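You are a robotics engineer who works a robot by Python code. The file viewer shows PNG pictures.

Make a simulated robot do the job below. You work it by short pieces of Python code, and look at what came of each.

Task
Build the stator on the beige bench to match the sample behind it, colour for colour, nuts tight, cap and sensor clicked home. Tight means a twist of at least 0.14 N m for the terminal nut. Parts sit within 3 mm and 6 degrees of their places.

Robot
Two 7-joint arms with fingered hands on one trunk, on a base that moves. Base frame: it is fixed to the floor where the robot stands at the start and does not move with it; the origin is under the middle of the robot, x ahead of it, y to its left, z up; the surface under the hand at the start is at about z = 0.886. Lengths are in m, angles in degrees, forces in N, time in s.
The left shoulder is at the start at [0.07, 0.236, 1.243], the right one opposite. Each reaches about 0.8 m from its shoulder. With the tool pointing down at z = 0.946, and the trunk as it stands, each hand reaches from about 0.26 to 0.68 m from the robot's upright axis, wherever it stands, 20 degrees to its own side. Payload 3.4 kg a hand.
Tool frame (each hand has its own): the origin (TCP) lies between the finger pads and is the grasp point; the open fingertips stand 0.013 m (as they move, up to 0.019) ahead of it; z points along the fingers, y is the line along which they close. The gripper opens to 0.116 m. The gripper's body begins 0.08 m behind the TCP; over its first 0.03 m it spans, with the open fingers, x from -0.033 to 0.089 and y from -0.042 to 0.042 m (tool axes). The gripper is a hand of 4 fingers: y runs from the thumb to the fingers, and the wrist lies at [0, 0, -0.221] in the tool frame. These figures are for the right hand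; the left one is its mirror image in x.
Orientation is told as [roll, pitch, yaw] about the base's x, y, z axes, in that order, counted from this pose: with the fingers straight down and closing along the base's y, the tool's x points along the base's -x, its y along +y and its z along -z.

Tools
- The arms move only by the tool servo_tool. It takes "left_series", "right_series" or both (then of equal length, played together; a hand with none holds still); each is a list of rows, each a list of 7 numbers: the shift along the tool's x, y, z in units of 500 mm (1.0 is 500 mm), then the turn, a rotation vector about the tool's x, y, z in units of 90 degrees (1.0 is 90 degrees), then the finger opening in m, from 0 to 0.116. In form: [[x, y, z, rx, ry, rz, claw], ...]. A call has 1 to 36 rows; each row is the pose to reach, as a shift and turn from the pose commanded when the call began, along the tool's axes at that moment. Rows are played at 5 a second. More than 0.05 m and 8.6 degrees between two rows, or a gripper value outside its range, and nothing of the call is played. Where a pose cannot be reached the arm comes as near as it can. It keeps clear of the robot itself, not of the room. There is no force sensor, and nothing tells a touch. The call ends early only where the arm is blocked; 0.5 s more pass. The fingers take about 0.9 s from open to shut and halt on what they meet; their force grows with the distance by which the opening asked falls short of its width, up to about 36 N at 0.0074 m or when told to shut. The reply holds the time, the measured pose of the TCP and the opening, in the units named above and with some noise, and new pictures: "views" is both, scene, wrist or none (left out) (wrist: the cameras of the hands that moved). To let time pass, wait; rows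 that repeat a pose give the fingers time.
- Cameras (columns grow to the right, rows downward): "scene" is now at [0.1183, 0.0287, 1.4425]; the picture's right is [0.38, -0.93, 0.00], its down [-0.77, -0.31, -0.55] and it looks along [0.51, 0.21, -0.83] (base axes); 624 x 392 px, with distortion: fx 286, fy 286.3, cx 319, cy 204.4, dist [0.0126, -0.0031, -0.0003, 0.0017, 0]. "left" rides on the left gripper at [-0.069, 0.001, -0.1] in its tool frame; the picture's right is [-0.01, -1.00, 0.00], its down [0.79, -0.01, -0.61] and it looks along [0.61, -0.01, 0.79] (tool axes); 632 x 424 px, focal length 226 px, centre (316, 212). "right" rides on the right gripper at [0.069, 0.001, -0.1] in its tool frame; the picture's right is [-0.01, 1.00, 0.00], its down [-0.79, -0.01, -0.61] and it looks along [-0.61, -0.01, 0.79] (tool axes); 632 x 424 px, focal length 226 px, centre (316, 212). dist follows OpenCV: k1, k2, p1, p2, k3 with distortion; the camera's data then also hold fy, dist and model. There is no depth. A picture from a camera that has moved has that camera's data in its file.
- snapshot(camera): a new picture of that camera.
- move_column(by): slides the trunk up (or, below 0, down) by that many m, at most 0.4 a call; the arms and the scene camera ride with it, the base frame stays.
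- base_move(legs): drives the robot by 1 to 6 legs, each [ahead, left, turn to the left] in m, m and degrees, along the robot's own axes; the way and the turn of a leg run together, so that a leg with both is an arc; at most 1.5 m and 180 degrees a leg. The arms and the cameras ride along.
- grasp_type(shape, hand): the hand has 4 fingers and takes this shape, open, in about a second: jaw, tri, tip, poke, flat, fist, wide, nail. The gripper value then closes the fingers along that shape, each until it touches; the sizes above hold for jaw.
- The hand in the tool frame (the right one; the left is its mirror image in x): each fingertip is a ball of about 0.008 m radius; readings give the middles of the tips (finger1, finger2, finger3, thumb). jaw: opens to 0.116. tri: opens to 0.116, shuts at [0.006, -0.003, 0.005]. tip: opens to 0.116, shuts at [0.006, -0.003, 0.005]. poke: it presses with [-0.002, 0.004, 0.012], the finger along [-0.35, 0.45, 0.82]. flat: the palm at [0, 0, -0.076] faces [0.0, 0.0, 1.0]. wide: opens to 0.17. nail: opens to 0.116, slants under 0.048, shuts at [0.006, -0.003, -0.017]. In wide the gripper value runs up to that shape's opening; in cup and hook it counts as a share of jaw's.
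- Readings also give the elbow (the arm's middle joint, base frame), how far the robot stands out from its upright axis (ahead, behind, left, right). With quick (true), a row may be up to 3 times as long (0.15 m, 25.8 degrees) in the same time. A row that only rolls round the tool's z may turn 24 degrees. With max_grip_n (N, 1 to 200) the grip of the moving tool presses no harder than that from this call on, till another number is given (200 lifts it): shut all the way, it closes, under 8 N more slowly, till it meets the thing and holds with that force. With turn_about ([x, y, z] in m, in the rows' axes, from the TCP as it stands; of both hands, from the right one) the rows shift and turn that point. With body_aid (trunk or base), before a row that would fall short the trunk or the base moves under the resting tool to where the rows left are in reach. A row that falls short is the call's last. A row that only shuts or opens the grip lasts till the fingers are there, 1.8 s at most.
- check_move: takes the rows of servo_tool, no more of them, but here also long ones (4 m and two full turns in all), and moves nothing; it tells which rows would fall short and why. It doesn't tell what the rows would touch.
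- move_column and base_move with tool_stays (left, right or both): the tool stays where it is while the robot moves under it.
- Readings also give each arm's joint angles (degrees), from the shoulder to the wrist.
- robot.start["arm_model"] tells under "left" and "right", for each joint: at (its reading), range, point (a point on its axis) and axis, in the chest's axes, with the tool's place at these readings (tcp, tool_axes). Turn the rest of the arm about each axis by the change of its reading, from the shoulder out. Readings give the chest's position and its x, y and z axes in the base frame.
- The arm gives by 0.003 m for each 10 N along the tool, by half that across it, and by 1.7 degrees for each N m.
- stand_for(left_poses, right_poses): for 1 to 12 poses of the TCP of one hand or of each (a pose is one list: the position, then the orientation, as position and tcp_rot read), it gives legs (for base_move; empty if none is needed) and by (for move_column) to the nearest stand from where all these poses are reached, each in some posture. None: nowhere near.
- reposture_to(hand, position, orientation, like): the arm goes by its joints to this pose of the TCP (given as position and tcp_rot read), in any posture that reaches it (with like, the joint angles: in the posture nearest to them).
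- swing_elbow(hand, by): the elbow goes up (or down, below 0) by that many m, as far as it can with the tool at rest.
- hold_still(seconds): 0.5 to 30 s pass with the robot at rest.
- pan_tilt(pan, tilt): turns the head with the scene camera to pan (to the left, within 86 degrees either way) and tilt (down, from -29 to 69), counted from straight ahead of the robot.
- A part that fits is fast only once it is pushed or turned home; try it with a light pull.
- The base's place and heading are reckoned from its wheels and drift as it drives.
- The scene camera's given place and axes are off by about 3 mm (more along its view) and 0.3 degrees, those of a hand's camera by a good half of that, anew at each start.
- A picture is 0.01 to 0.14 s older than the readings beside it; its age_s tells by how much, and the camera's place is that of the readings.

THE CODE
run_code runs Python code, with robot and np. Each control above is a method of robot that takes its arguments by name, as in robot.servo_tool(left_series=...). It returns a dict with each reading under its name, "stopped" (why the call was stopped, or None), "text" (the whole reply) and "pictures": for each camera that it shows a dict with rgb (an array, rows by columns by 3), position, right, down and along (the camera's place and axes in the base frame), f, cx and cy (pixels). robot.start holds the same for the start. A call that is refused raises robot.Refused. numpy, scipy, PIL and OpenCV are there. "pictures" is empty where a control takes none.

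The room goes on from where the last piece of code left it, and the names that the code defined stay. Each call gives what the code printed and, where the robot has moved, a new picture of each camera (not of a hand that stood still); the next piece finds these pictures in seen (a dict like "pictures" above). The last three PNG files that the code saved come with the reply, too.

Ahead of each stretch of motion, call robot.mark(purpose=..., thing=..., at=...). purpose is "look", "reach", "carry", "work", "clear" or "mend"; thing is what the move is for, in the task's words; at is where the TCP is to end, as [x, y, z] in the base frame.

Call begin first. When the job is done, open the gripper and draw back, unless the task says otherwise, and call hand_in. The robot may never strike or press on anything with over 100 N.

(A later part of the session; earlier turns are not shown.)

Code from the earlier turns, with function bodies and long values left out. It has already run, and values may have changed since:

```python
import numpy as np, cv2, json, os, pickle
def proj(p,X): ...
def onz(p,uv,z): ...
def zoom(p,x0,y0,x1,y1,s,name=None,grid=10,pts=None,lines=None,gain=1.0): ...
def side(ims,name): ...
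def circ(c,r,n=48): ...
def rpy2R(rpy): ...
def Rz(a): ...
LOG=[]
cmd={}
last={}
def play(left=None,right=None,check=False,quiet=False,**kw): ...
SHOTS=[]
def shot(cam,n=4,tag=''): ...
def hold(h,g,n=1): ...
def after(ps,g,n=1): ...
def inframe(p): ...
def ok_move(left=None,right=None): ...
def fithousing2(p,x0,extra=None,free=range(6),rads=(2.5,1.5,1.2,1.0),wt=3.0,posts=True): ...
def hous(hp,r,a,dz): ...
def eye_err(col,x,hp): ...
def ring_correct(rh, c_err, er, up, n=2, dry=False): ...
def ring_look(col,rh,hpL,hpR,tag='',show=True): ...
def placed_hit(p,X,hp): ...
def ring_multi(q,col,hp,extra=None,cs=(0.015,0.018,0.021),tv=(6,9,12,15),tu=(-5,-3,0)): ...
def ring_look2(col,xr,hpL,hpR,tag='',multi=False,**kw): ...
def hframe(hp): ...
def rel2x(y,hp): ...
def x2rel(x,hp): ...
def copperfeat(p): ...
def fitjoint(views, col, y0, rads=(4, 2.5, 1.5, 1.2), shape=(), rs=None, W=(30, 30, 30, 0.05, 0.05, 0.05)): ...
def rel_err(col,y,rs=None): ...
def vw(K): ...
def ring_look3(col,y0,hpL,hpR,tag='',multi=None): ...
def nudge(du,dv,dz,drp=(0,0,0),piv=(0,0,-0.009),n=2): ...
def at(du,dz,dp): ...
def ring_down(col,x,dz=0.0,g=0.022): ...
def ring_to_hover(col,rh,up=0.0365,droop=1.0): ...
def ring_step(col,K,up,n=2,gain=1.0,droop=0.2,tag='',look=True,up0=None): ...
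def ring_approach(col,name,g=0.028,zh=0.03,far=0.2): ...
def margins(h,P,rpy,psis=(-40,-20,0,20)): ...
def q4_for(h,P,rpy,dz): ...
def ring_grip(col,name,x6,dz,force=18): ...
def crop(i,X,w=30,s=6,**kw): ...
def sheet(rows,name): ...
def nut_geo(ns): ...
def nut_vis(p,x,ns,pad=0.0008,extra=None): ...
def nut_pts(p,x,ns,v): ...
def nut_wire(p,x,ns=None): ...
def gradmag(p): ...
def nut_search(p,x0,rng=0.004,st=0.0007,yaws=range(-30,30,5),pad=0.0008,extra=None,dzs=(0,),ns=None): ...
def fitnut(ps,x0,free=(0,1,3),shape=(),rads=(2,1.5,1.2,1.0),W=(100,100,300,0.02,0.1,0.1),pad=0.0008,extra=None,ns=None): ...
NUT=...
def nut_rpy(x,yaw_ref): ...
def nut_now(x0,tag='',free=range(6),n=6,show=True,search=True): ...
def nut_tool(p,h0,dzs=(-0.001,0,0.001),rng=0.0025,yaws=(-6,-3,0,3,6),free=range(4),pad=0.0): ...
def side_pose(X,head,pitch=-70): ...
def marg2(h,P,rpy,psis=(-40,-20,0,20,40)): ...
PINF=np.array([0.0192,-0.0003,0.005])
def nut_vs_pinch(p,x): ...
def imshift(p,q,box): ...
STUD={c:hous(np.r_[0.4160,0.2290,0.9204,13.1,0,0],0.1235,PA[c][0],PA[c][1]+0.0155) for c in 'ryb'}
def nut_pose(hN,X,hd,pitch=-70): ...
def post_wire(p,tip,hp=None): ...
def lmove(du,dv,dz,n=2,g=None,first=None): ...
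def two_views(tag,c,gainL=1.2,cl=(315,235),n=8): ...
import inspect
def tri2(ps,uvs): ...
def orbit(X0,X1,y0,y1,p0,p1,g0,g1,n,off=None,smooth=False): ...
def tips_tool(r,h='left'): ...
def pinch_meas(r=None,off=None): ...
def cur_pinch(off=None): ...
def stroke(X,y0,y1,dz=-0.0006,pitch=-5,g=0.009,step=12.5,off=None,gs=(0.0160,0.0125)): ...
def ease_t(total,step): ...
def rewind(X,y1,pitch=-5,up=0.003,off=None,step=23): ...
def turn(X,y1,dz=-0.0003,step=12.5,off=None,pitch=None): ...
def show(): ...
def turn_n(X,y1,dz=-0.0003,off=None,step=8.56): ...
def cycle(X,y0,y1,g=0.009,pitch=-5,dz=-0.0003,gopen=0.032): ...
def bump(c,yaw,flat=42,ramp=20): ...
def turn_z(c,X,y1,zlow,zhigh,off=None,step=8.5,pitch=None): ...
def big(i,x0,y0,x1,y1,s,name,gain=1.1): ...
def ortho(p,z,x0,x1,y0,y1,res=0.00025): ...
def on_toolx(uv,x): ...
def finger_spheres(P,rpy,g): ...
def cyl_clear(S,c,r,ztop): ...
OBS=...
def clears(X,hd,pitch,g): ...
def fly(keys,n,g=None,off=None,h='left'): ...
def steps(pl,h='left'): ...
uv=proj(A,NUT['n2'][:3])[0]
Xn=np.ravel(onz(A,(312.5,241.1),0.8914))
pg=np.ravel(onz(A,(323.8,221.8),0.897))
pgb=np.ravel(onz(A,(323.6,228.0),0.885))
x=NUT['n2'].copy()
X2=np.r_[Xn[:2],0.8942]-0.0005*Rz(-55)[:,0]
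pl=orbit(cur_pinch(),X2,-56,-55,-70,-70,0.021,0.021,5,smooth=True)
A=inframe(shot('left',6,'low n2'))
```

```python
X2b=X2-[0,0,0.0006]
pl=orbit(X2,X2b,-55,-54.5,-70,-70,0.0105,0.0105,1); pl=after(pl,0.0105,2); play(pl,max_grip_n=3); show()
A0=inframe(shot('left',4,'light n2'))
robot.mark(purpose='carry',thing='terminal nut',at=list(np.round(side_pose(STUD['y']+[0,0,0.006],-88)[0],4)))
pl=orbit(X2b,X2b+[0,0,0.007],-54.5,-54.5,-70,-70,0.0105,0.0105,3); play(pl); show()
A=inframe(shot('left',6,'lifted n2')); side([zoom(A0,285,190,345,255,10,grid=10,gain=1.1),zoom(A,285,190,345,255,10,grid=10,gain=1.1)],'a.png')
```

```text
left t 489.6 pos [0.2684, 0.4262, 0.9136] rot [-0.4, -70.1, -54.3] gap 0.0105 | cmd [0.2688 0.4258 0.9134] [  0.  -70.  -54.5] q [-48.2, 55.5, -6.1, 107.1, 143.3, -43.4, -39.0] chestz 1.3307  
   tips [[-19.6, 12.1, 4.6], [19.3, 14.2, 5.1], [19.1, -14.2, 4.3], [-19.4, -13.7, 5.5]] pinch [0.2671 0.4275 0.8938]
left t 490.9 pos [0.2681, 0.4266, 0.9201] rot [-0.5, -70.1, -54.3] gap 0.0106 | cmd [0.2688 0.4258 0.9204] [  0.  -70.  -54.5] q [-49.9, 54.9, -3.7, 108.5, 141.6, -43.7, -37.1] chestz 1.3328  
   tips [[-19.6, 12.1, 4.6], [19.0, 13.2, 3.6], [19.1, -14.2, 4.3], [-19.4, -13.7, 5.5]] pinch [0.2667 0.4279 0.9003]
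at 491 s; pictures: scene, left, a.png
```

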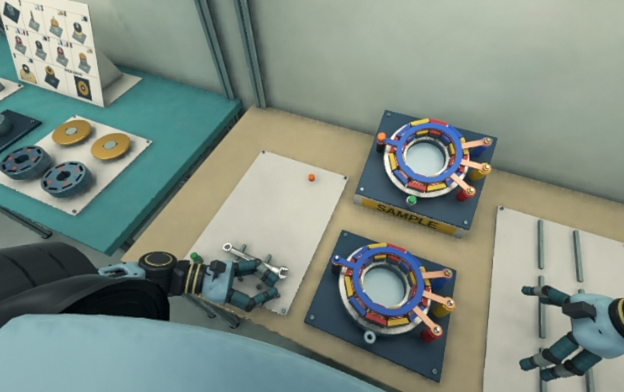

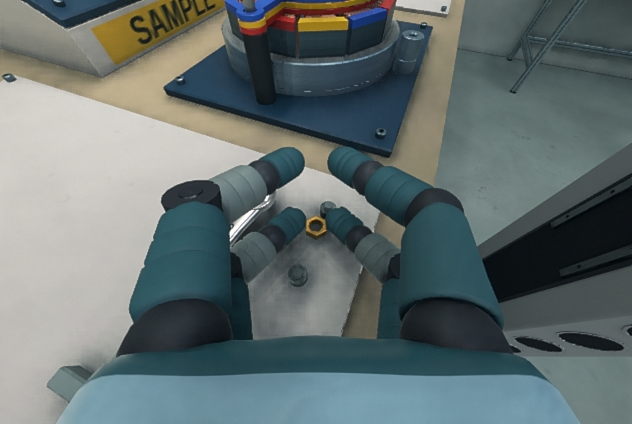

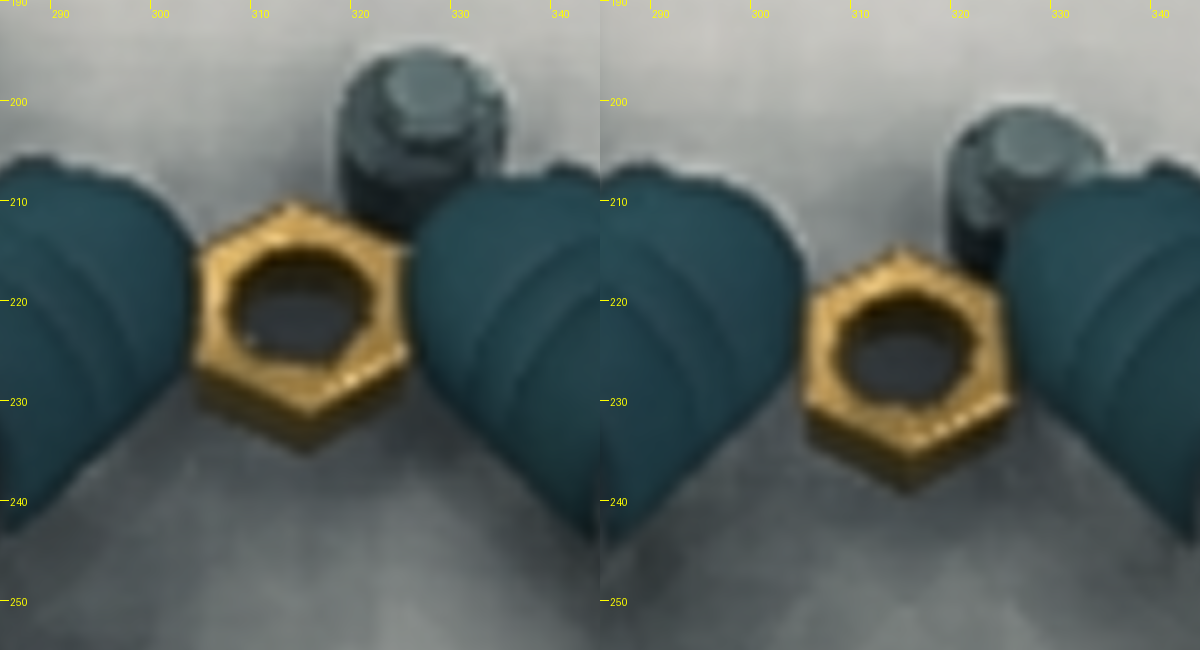

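```python
robot.mark(purpose='mend',thing='terminal nut',at=list(np.round(side_pose(X2,-55)[0],4)))
Xu=cur_pinch(); X2c=X2+0.0003*Rz(-55)[:,0]-[0,0,0.0003]
pl=hold('left',0.019,1)+orbit(Xu,X2c,-54.5,-54.5,-70,-70,0.019,0.019,3); play(pl,max_grip_n=5,quiet=True); show()
pl=hold('left',0.009,1); play(pl,quiet=True); show()
pl=orbit(X2c,X2c+[0,0,0.001],-54.5,-54.5,-70,-70,0.009,0.009,2); play(pl,quiet=True); show()
A0=inframe(shot('left',4,'light n2 b')); side([zoom(A0,285,190,345,255,10,grid=10,gain=1.1)],'a.png')
```

```text
tips [[-19.4, 17.1, 5.1], [18.0, 17.4, 4.1], [19.1, -18.1, 5.1], [-19.4, -17.2, 6.0]] pinch [0.2675 0.4286 0.8937]
   tips [[-18.7, 12.6, 4.0], [19.3, 14.0, 4.3], [19.0, -13.0, 4.8], [-19.8, -11.8, 4.8]] pinch [0.2676 0.4282 0.8938]
   tips [[-18.7, 12.6, 4.0], [18.7, 13.1, 5.4], [19.0, -13.0, 4.8], [-19.8, -11.8, 4.8]] pinch [0.2675 0.4273 0.8937]
at 495 s; pictures: scene, left, a.png
```

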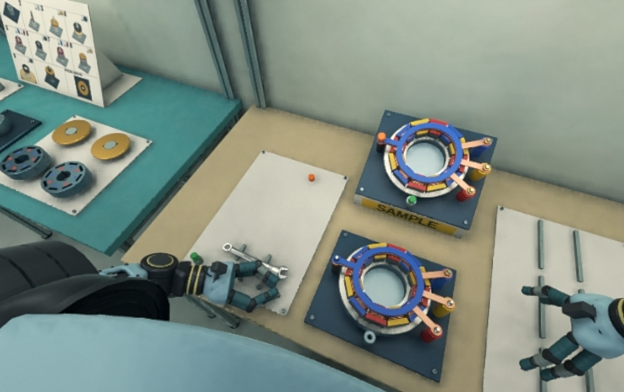

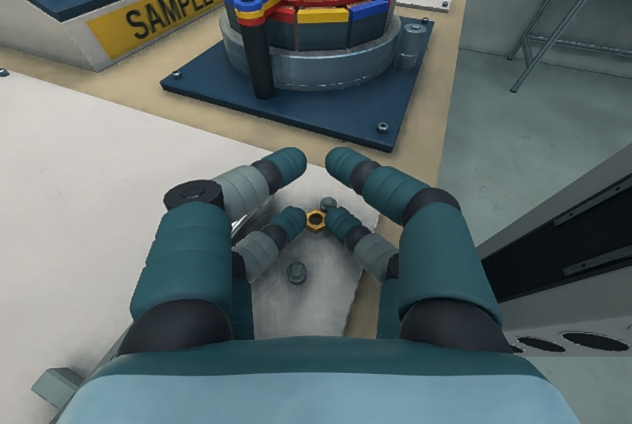

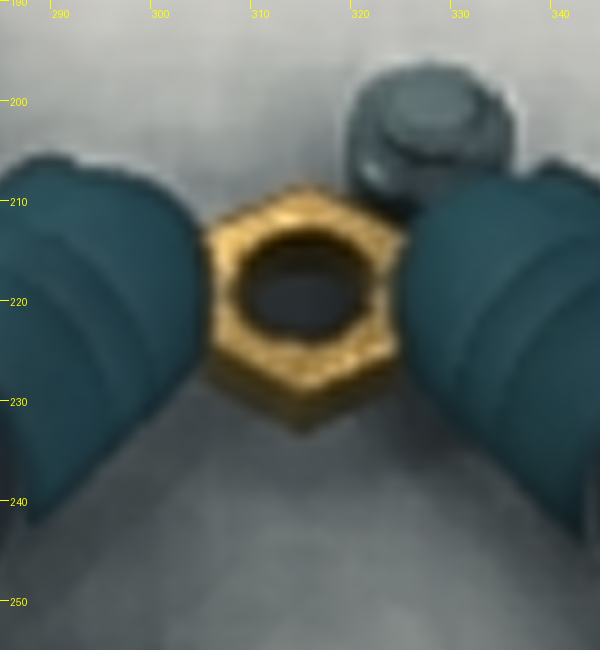

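```python
robot.mark(purpose='carry',thing='terminal nut',at=list(np.round(side_pose(STUD['y']+[0,0,0.006],-88)[0],4)))
Xu=cur_pinch(); pl=orbit(Xu,Xu+[0,0,0.008]-0.001*Rz(-55)[:,0],-54.5,-54.5,-70,-70,0.009,0.009,4,smooth=True); play(pl); show()
A=inframe(shot('left',8,'lifted n2 b')); side([zoom(A0,285,190,345,255,10,grid=10,gain=1.1),zoom(A,285,190,345,255,10,grid=10,gain=1.1)],'a.png')
```

```text
left t 496.0 pos [0.268, 0.4263, 0.924] rot [-0.6, -70.3, -54.2] gap 0.0086 | cmd [0.2684 0.4264 0.9227] [  0.  -70.  -54.5] q [-50.5, 54.9, -3.0, 109.1, 141.4, -43.6, -36.7] chestz 1.3328  
   tips [[-18.7, 12.6, 4.0], [19.0, 10.9, 4.7], [19.0, -13.0, 4.8], [-19.8, -11.8, 4.8]] pinch [0.2667 0.4275 0.9042]
at 496 s; pictures: scene, left, a.png
```

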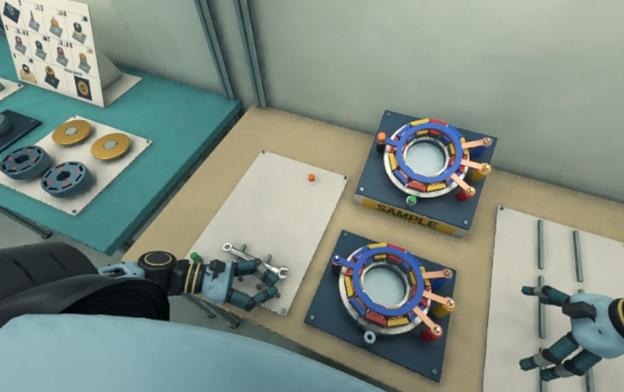

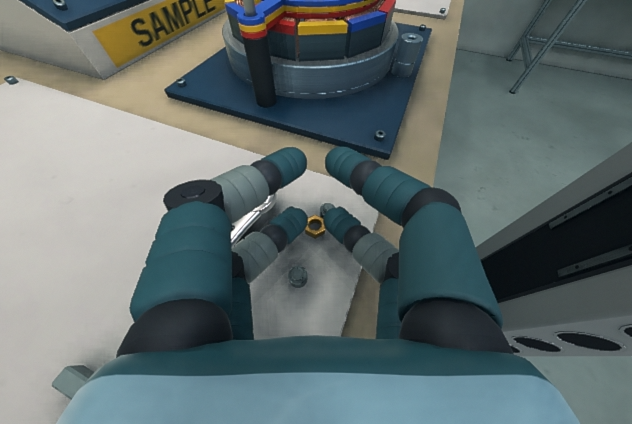

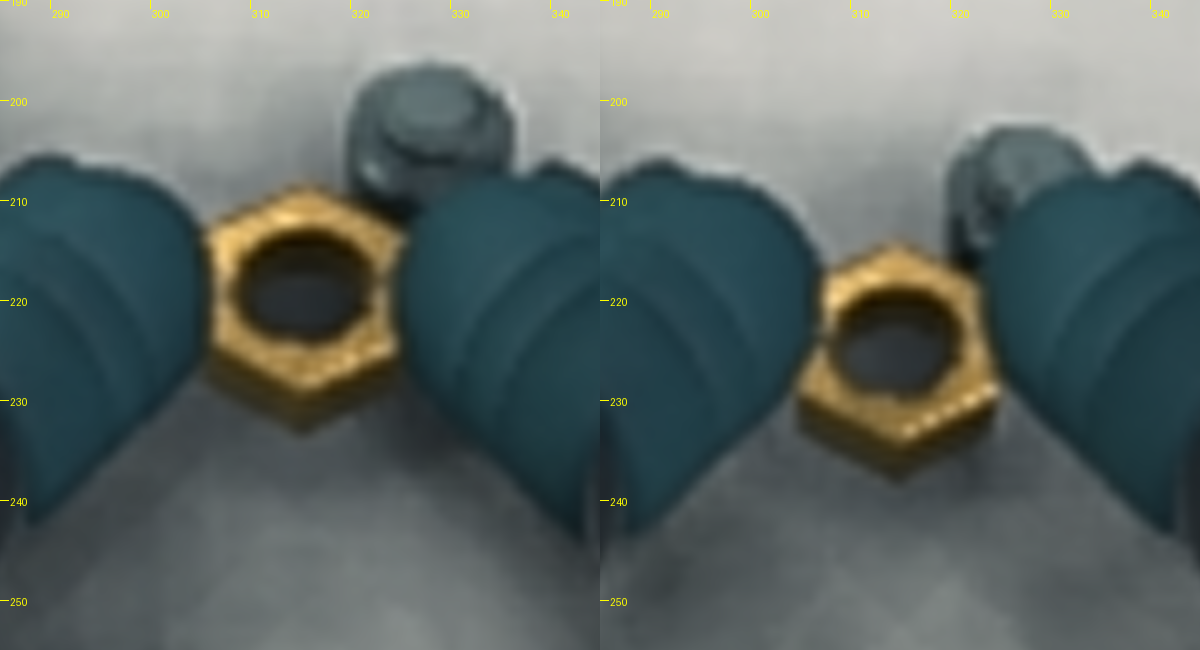

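```python
robot.mark(purpose='mend',thing='terminal nut',at=list(np.round(side_pose(X2,-55)[0],4)))
Xn=np.ravel(onz(A,(314.6,224.3),0.8914)); Xm=Xn+(pinch_meas()-cur_pinch()); print(Xn,Xm)
X2d=np.r_[Xm[:2],0.8915]+0.0003*Rz(-55)[:,0]
Xu=cur_pinch()
pl=hold('left',0.018,1)+orbit(Xu,X2d,-54.5,-55,-70,-70,0.018,0.018,4,smooth=True); play(pl,quiet=True); show()
A0=inframe(shot('left',6,'low n2 c')); side([zoom(A0,285,190,345,255,12,grid=10,gain=1.1)],'a.png')
```

```text
[0.2693 0.4253 0.8914] [0.2689 0.4251 0.8927]
   tips [[-18.9, 17.5, 3.9], [18.4, 16.8, 5.4], [18.9, -16.4, 4.8], [-18.8, -17.2, 5.5]] pinch [0.2692 0.4251 0.8922]
at 498 s; pictures: scene, left, a.png
```

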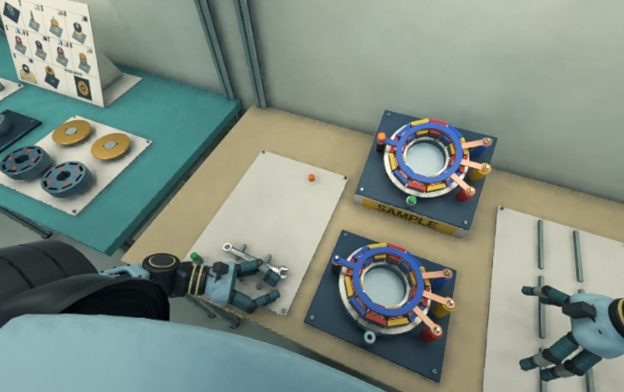

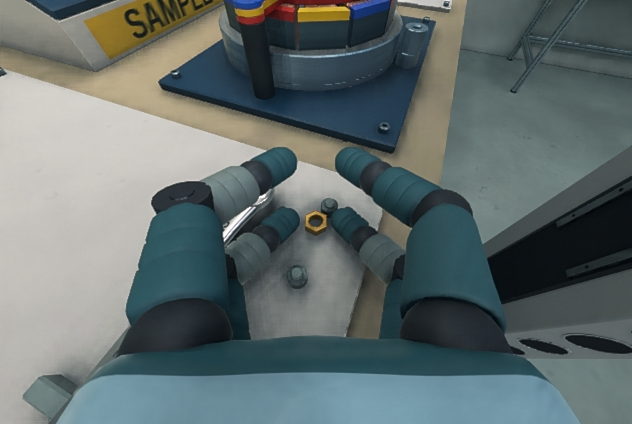

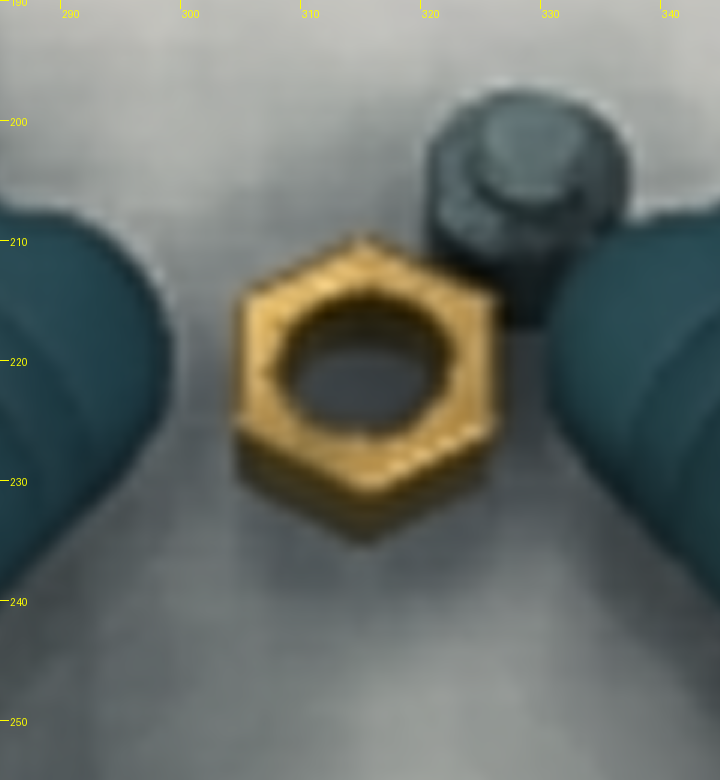

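```python
X2e=X2d-0.0009*Rz(-55)[:,0]-[0,0,0.0007]
pl=orbit(X2d,X2e,-55,-57.5,-70,-70,0.018,0.018,2); play(pl,quiet=True); show()
play(hold('left',0.010,1),quiet=True); show()
A0=inframe(shot('left',6,'light n2 c')); side([zoom(A0,285,190,345,255,12,grid=10,gain=1.1)],'a.png')
```

```text
tips [[-18.9, 17.5, 3.9], [18.6, 16.7, 5.2], [18.9, -16.4, 4.8], [-18.8, -17.2, 5.5]] pinch [0.2691 0.4251 0.8922]
   tips [[-19.1, 8.7, 2.7], [19.2, 13.9, 3.8], [18.9, -11.5, 2.7], [-19.2, -10.7, 1.8]] pinch [0.2691 0.4258 0.8919]
at 504 s; pictures: scene, left, a.png
```

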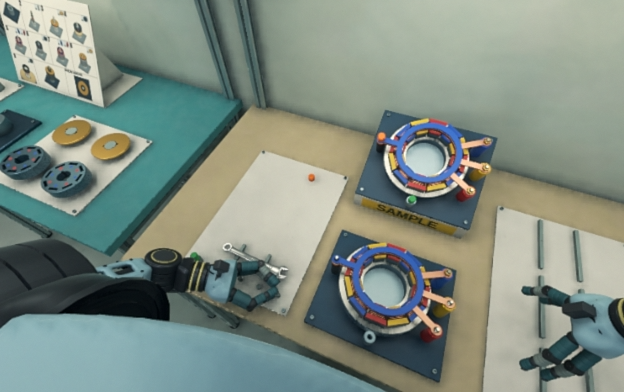

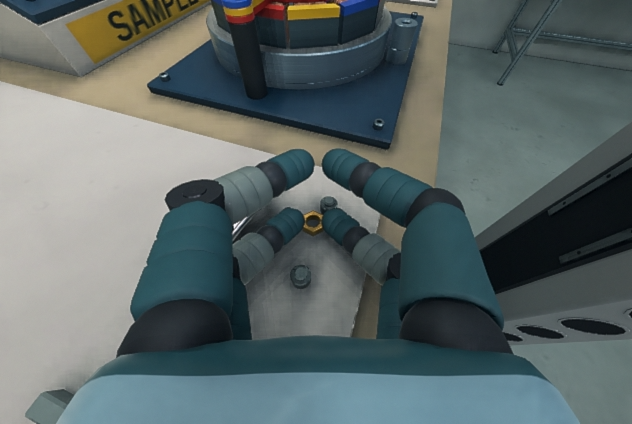

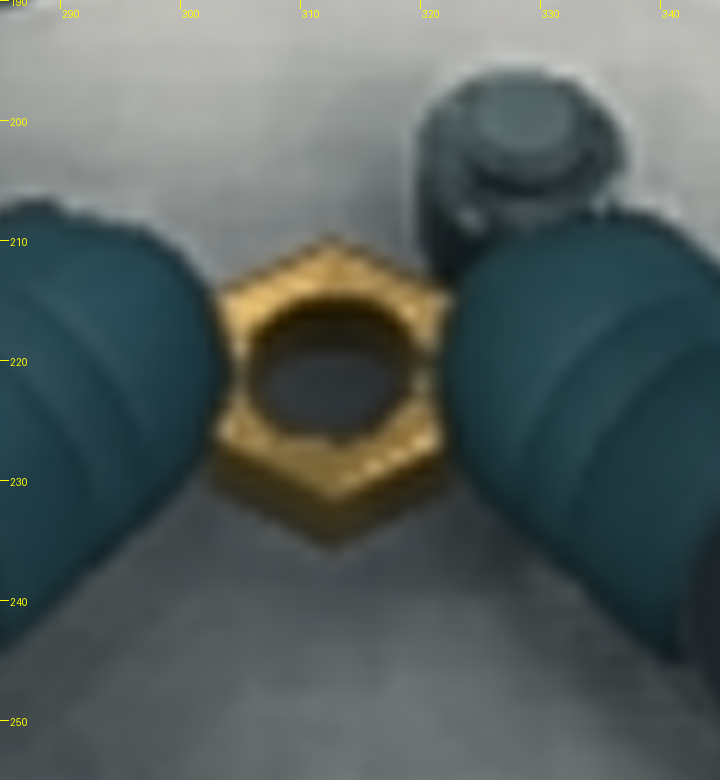

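```python
robot.mark(purpose='carry',thing='terminal nut',at=list(np.round(side_pose(STUD['y']+[0,0,0.006],-88)[0],4)))
Xu=cur_pinch(); pl=orbit(Xu,Xu+[0,0,0.003],-57.5,-57.5,-70,-70,0.010,0.010,3)+orbit(Xu+[0,0,0.003],Xu+[0,0,0.011]-0.001*Rz(-55)[:,0],-57.5,-57.5,-70,-70,0.010,0.010,3); play(pl,max_grip_n=3); show()
A=inframe(shot('left',8,'lifted n2 c')); side([zoom(A0,285,190,345,255,10,grid=10,gain=1.1),zoom(A,285,190,345,255,10,grid=10,gain=1.1)],'a.png')
```

```text
left t 505.2 pos [0.2695, 0.4256, 0.9213] rot [-0.4, -69.8, -57.2] gap 0.014 | cmd [0.2692 0.425  0.9216] [  0.  -70.  -57.5] q [-48.0, 56.1, -4.4, 108.1, 139.9, -45.4, -35.3] chestz 1.3328  
   tips [[-18.6, 11.3, 2.9], [19.2, 13.9, 3.8], [19.4, -11.8, 4.2], [-19.1, -12.4, 3.1]] pinch [0.2682 0.427  0.9016]
at 505 s; pictures: scene, left, a.png
```

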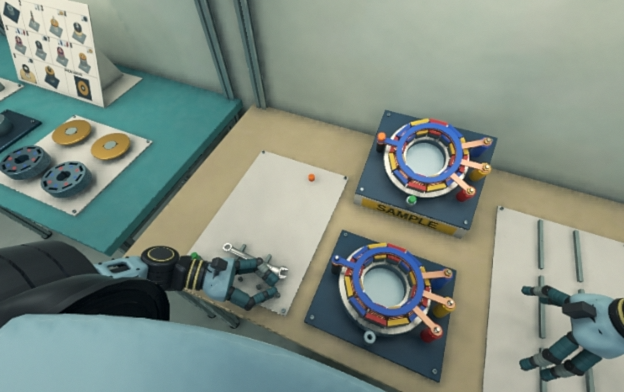

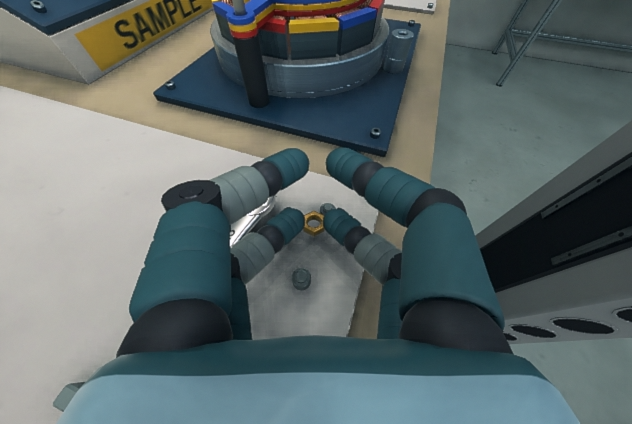

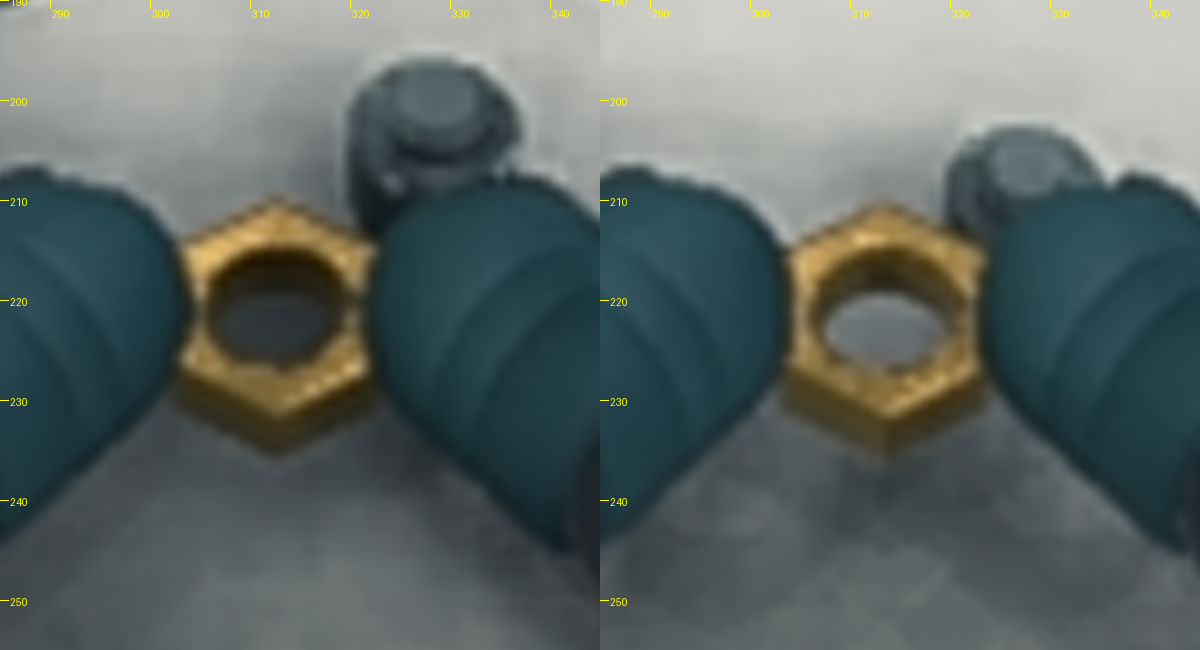

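```python
pl=fly([(0.5,cur_pinch()+[0.004,-0.004,0.04],-70,-61),(1,np.array([0.295,0.395,0.985]),-70,-68)],8); print(steps(pl)); ok_move(pl); play(pl); show()
A1=inframe(shot('left',8,'n2 up')); side([zoom(A,285,190,345,255,10,grid=10,gain=1.1),zoom(A1,285,190,345,255,10,grid=10,gain=1.1)],'a.png')
print(imshift(A,A1,(303,210,323,236)))
for hd in (-75,-85,-95,-105): print(hd,[ (m[0],m[2]) for m in marg2('left',*side_pose(STUD['y']+[0,0,0.008],hd))])
```

```text
(np.float64(0.0183), np.float64(2.22))
left t 507.3 pos [0.2967, 0.3959, 1.0044] rot [-0.5, -70.0, -67.3] gap 0.014 | cmd [0.296  0.3934 1.0048] [  0. -70. -68.] q [-46.6, 65.2, 2.0, 121.8, 133.6, -46.0, -17.9] chestz 1.3319  
   tips [[-18.6, 11.3, 2.9], [19.2, 13.9, 3.8], [19.4, -11.8, 4.2], [-19.1, -12.4, 3.1]] pinch [0.2957 0.3975 0.9846]
Traceback (most recent call last):
  File "code220", line 3, in <module>
    print(imshift(A,A1,(303,210,323,236)))
          ~~~~~~~^^^^^^^^^^^^^^^^^^^^^^^^
  File "code156", line 3, in imshift
    M=np.eye(2,3,dtype=np.float32); cc,M=cv2.findTransformECC(g[0],g[1],M,cv2.MOTION_TRANSLATION,(3,100,1e-6),None,1); return np.round(M[:,2],2),round(cc,3)
                                         ~~~~~~~~~~~~~~~~~~~~^^^^^^^^^^^^^^^^^^^^^^^^^^^^^^^^^^^^^^^^^^^^^^^^^^^^^^^^
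cv2.error: OpenCV(4.12.0) /io/opencv/modules/video/src/ecc.cpp:574: error: (-7:Iterations do not converge) NaN encountered. in function 'findTransformECC'
at 507 s; pictures: scene, left, a.png
```

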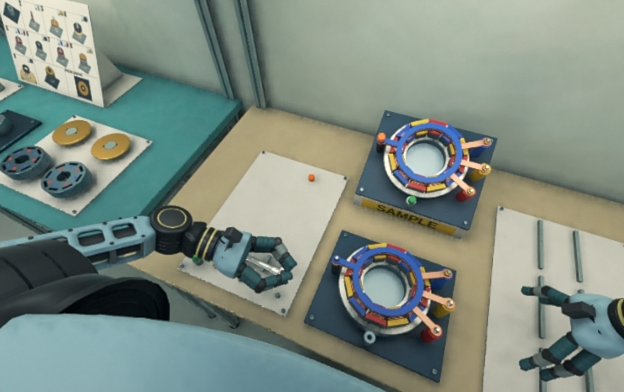

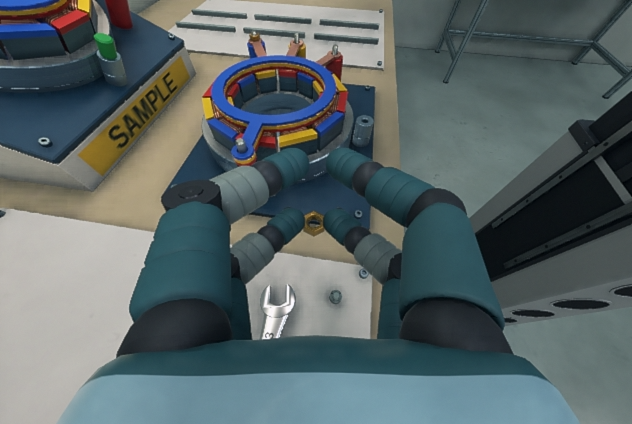

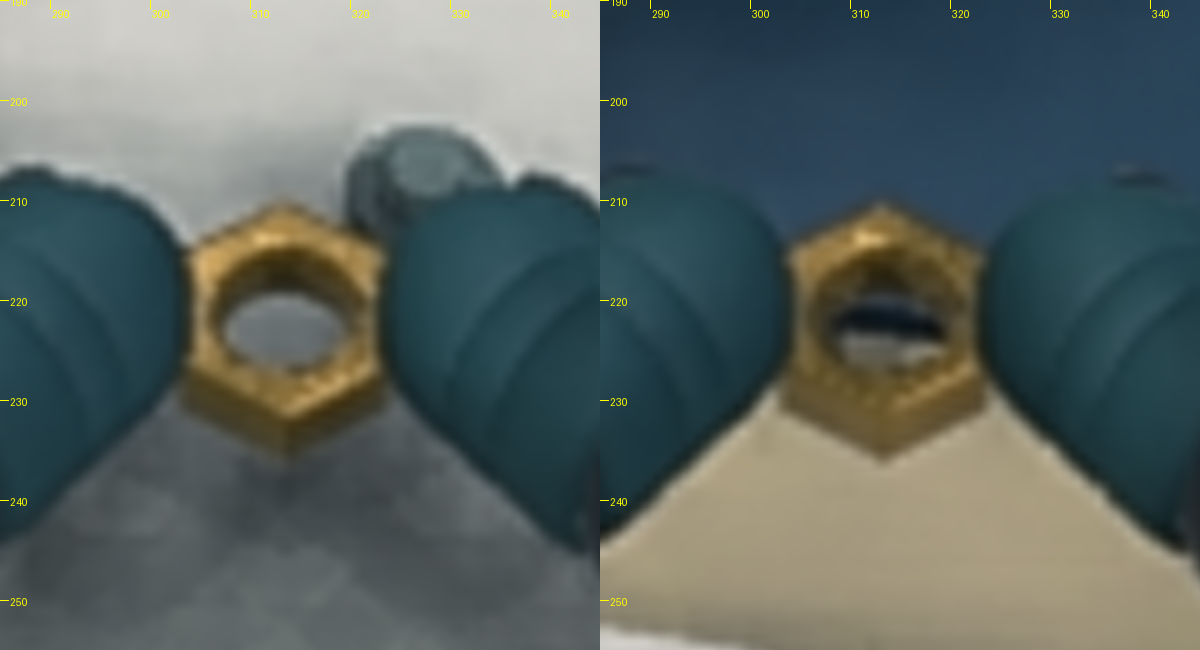

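```python
def held_top(p,uv,h=0.0013):
    c=cmd['left']; R=rpy2R(c['rpy']); X=np.ravel(onz(p,uv,cur_pinch()[2]-h)); return R.T@(X-c['P'])
NT=held_top(A1,(313.3,221.0)); print('nut top in tool',NT)
tgt=STUD['y']+[0,0,0.0065+0.005]
pl=fly([(0.25,np.array([0.335,0.32,1.01]),-70,-76),(0.75,np.array([0.432,0.135,1.0]),-70,-88),(1,tgt,-70,-90)],18,off=NT); print(steps(pl)); ok_move(pl); play(pl); show()
A,RO=two_views('nut over yellow','y')
print(proj(A,STUD['y']-[0,0,0.0155]),proj(RO,STUD['y']-[0,0,0.0155]))
```

```text
nut top in tool [0.0205 0.0009 0.0053]
(np.float64(0.0322), np.float64(2.13))
left t 512.2 pos [0.4433, 0.1077, 0.9987] rot [-0.3, -70.1, -89.4] gap 0.0144 | cmd [0.4431 0.1067 0.9981] [  0. -70. -90.] q [25.1, 14.6, -55.6, 88.2, 92.7, -54.2, 17.0] chestz 1.3313  
   tips [[-18.6, 11.3, 2.9], [19.2, 13.9, 3.8], [19.4, -11.8, 4.2], [-19.1, -12.4, 3.1]] pinch [0.443  0.1095 0.9789]
[[313.3476 240.0201]] [[316.2651 255.7643]]
at 512 s; pictures: scene, left, a.png
```

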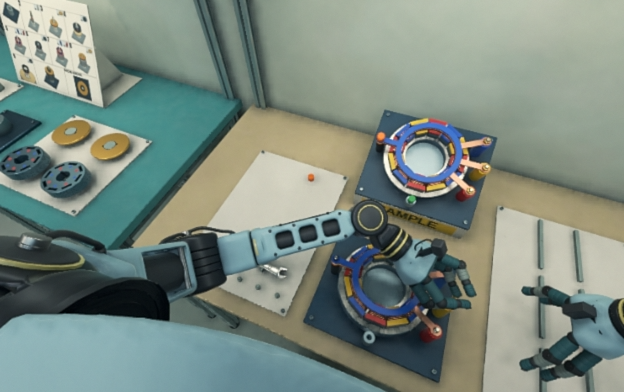

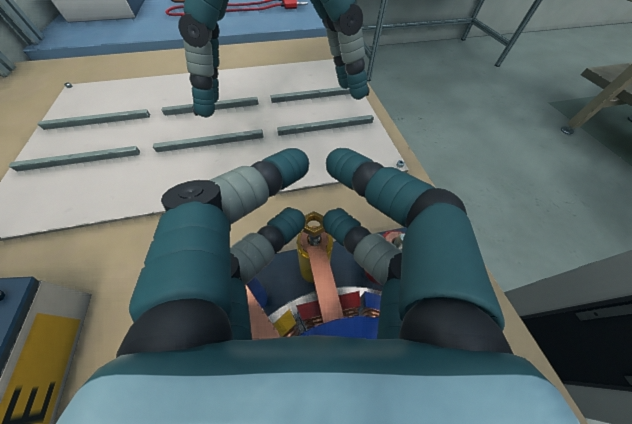

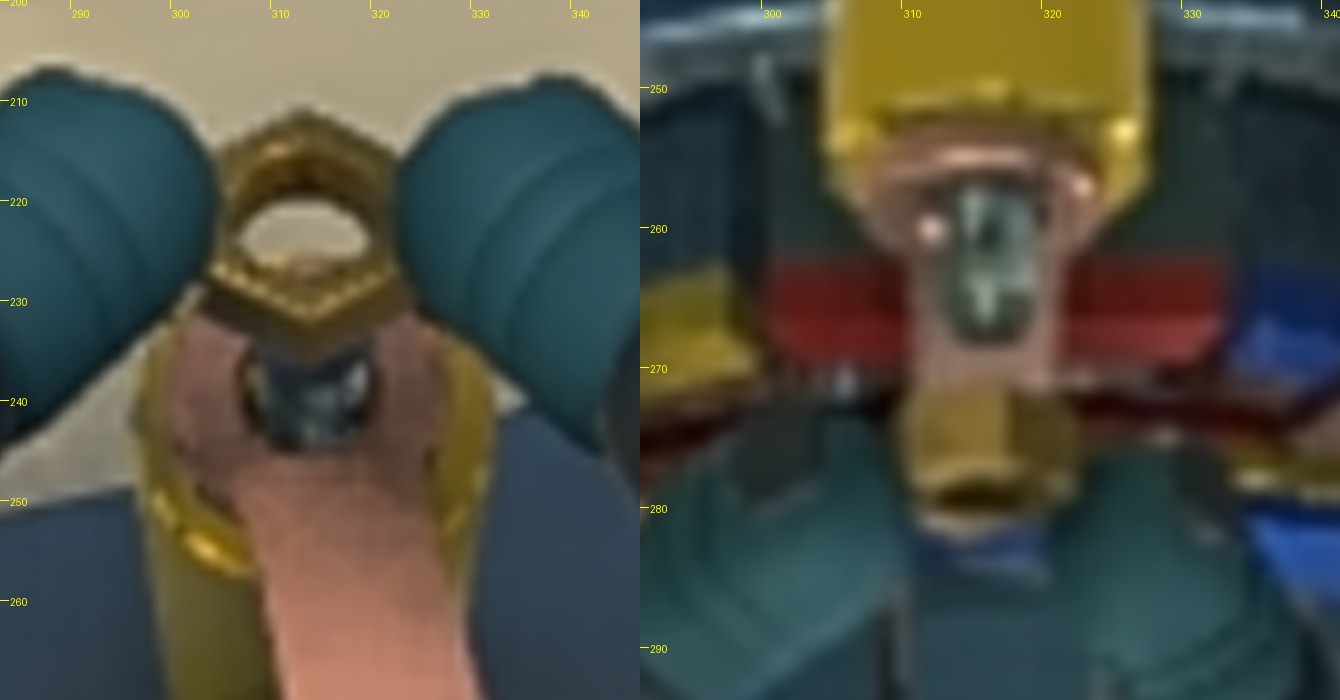

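```python
N=tri2([A,RO],[(313.3,221.0),(315.6,279.2)]); Pp=tri2([A,RO],[(314.4,240.6),(316.0,255.3)])
print(N,Pp,Rz(-13.1)@(N-Pp)*1000)
side([zoom(A,283,200,347,270,10,grid=10,gain=1.2,lines=post_wire(A,Pp+[0,0,0.0155])+[proj(A,circ(N,0.00445))]),zoom(RO,291,243,341,293,14,grid=10,gain=1.2,lines=post_wire(RO,Pp+[0,0,0.0155])+[proj(RO,circ(N,0.00445))])],'a.png')
```

```text
[0.4444 0.1089 0.9771] [0.4437 0.109  0.9493] [ 0.6014 -0.2292 27.7793]
at 512 s; pictures: a.png
```

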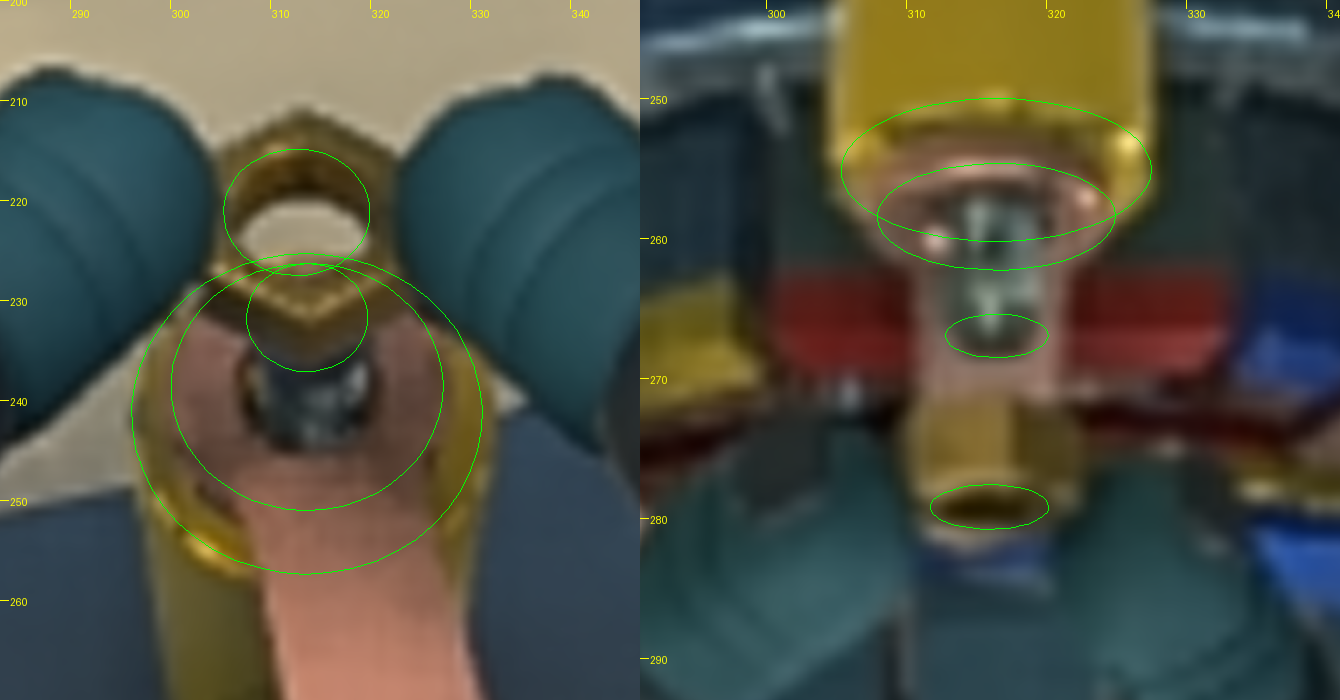

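```python
r=lmove(-0.0004,0.0004,-0.007,n=4); show()
A,RO=two_views('nut on yellow tip','y')
```

```text
left t 513.2 pos [0.4429, 0.1077, 0.9905] rot [-0.3, -70.1, -89.4] gap 0.0144 | cmd [0.4426 0.107  0.9911] [  0. -70. -90.] q [24.7, 14.3, -55.6, 87.0, 93.1, -54.2, 15.6] chestz 1.3313  
   tips [[-18.6, 11.3, 2.9], [19.2, 13.9, 3.8], [19.4, -11.8, 4.2], [-19.1, -12.4, 3.1]] pinch [0.4426 0.1095 0.9707]
at 513 s; pictures: scene, left, a.png
```

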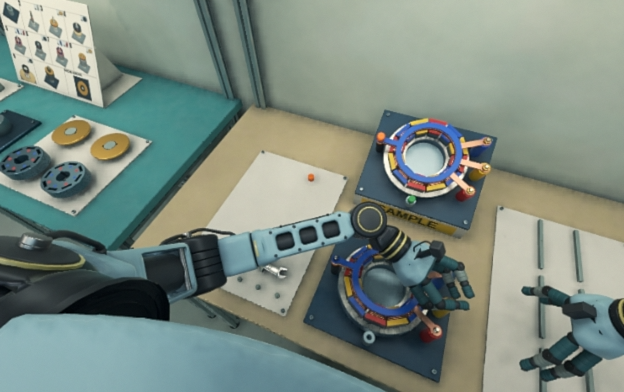

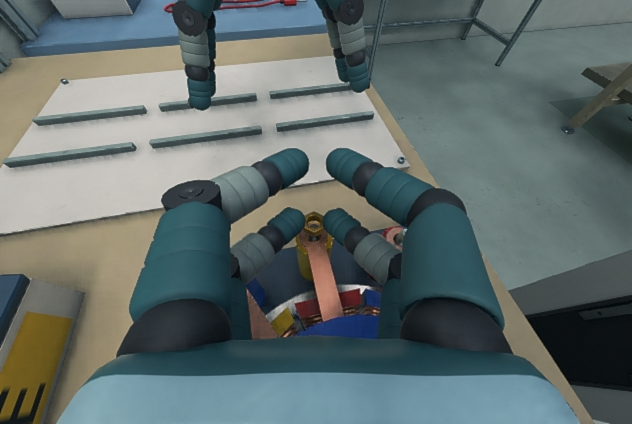

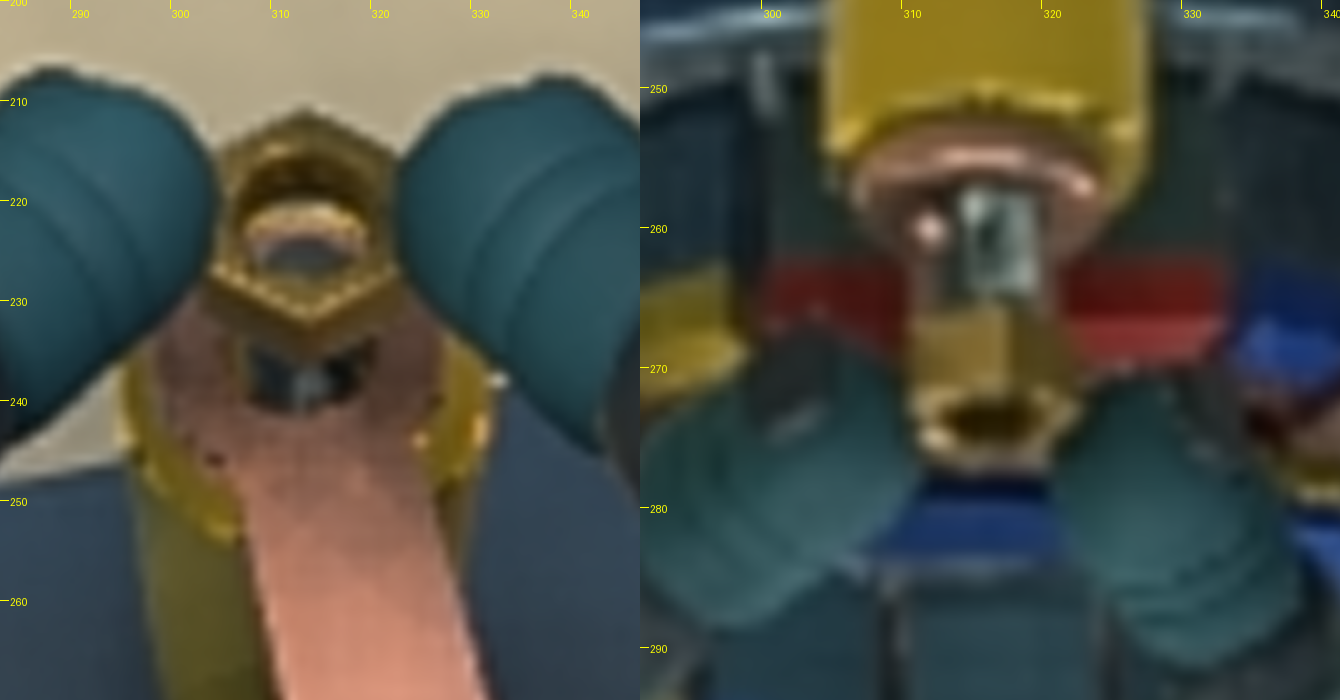

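```python
r=lmove(0,0,-0.0068,n=5); show()
A,RO=two_views('nut on yellow','y')
```

```text
left t 514.4 pos [0.4436, 0.1079, 0.9854] rot [-0.3, -70.1, -89.4] gap 0.0141 | cmd [0.4426 0.107  0.9843] [  0. -70. -90.] q [24.4, 13.9, -55.5, 85.8, 93.4, -54.3, 14.1] chestz 1.3314  
   tips [[-18.6, 11.3, 2.9], [19.2, 13.9, 3.8], [19.4, -11.8, 4.2], [-19.5, -11.4, 3.1]] pinch [0.4433 0.1097 0.9656]
at 514 s; pictures: scene, left, a.png
```

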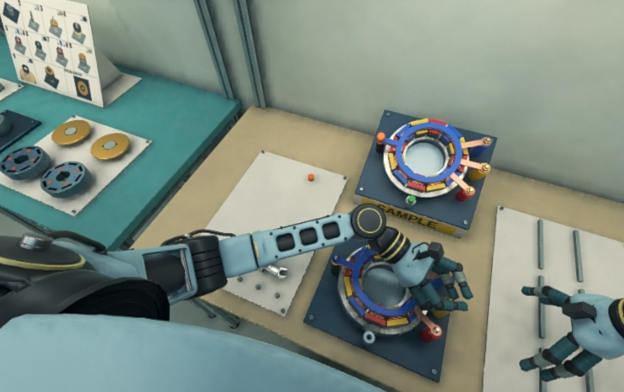

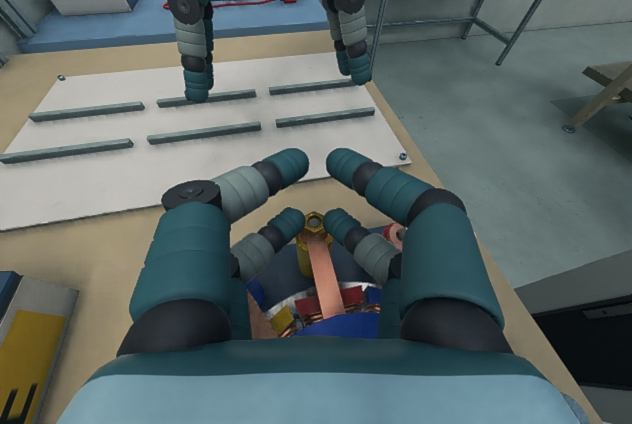

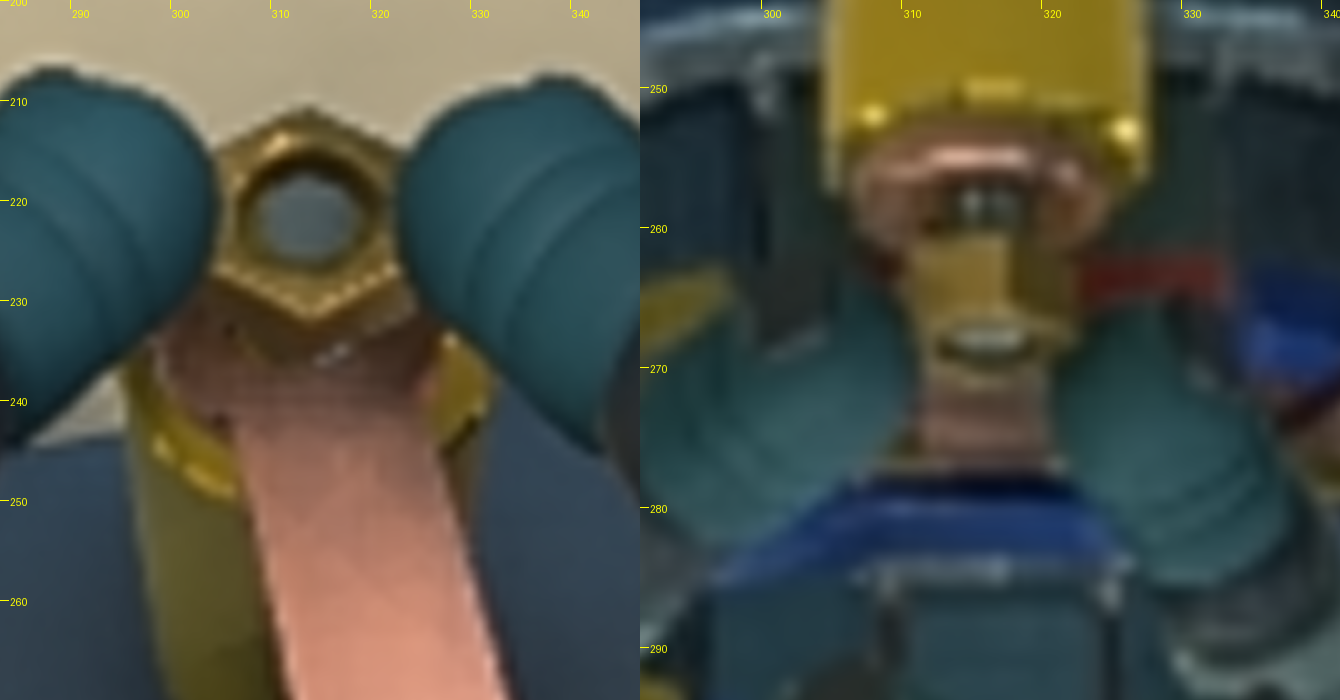

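```python
p=SHOTS[[i for i in range(len(SHOTS)) if SHOTS[i].get('tag')=='blue stroke 5'][0]]
C=np.array([0.416,0.229,0.959])
zoom(p,90,60,400,240,4,'a.png',grid=20,gain=1.1,lines=[proj(p,circ(C,r)) for r in (0.065,0.075,0.085)])
XY=np.array([0.4441,0.1092,0.9635])
sv=dict(cmd['left'])
pl=hold('left',0.028,2)+orbit(cur_pinch(),XY+[0,0,0.006],-90,-30,-70,-5,0.028,0.028,14,smooth=True)
print(play(pl,check=True))
pl2=pl[5::5]+orbit(XY,XY,-30,-329,-5,-5,0.009,0.009,30)
print(play(pl2,check=True))
```

```text
every row is in reach
left fingertips at the last pose, as now bent (base frame): [[0.483, 0.1, 0.975], [0.452, 0.122, 0.971], [0.439, 0.099, 0.971], [0.471, 0.08, 0.975]]
every row is in reach
left fingertips at the last pose, as now bent (base frame): [[0.471, 0.139, 0.969], [0.437, 0.122, 0.965], [0.451, 0.1, 0.965], [0.483, 0.119, 0.969]]
at 514 s; pictures: scene, a.png
```

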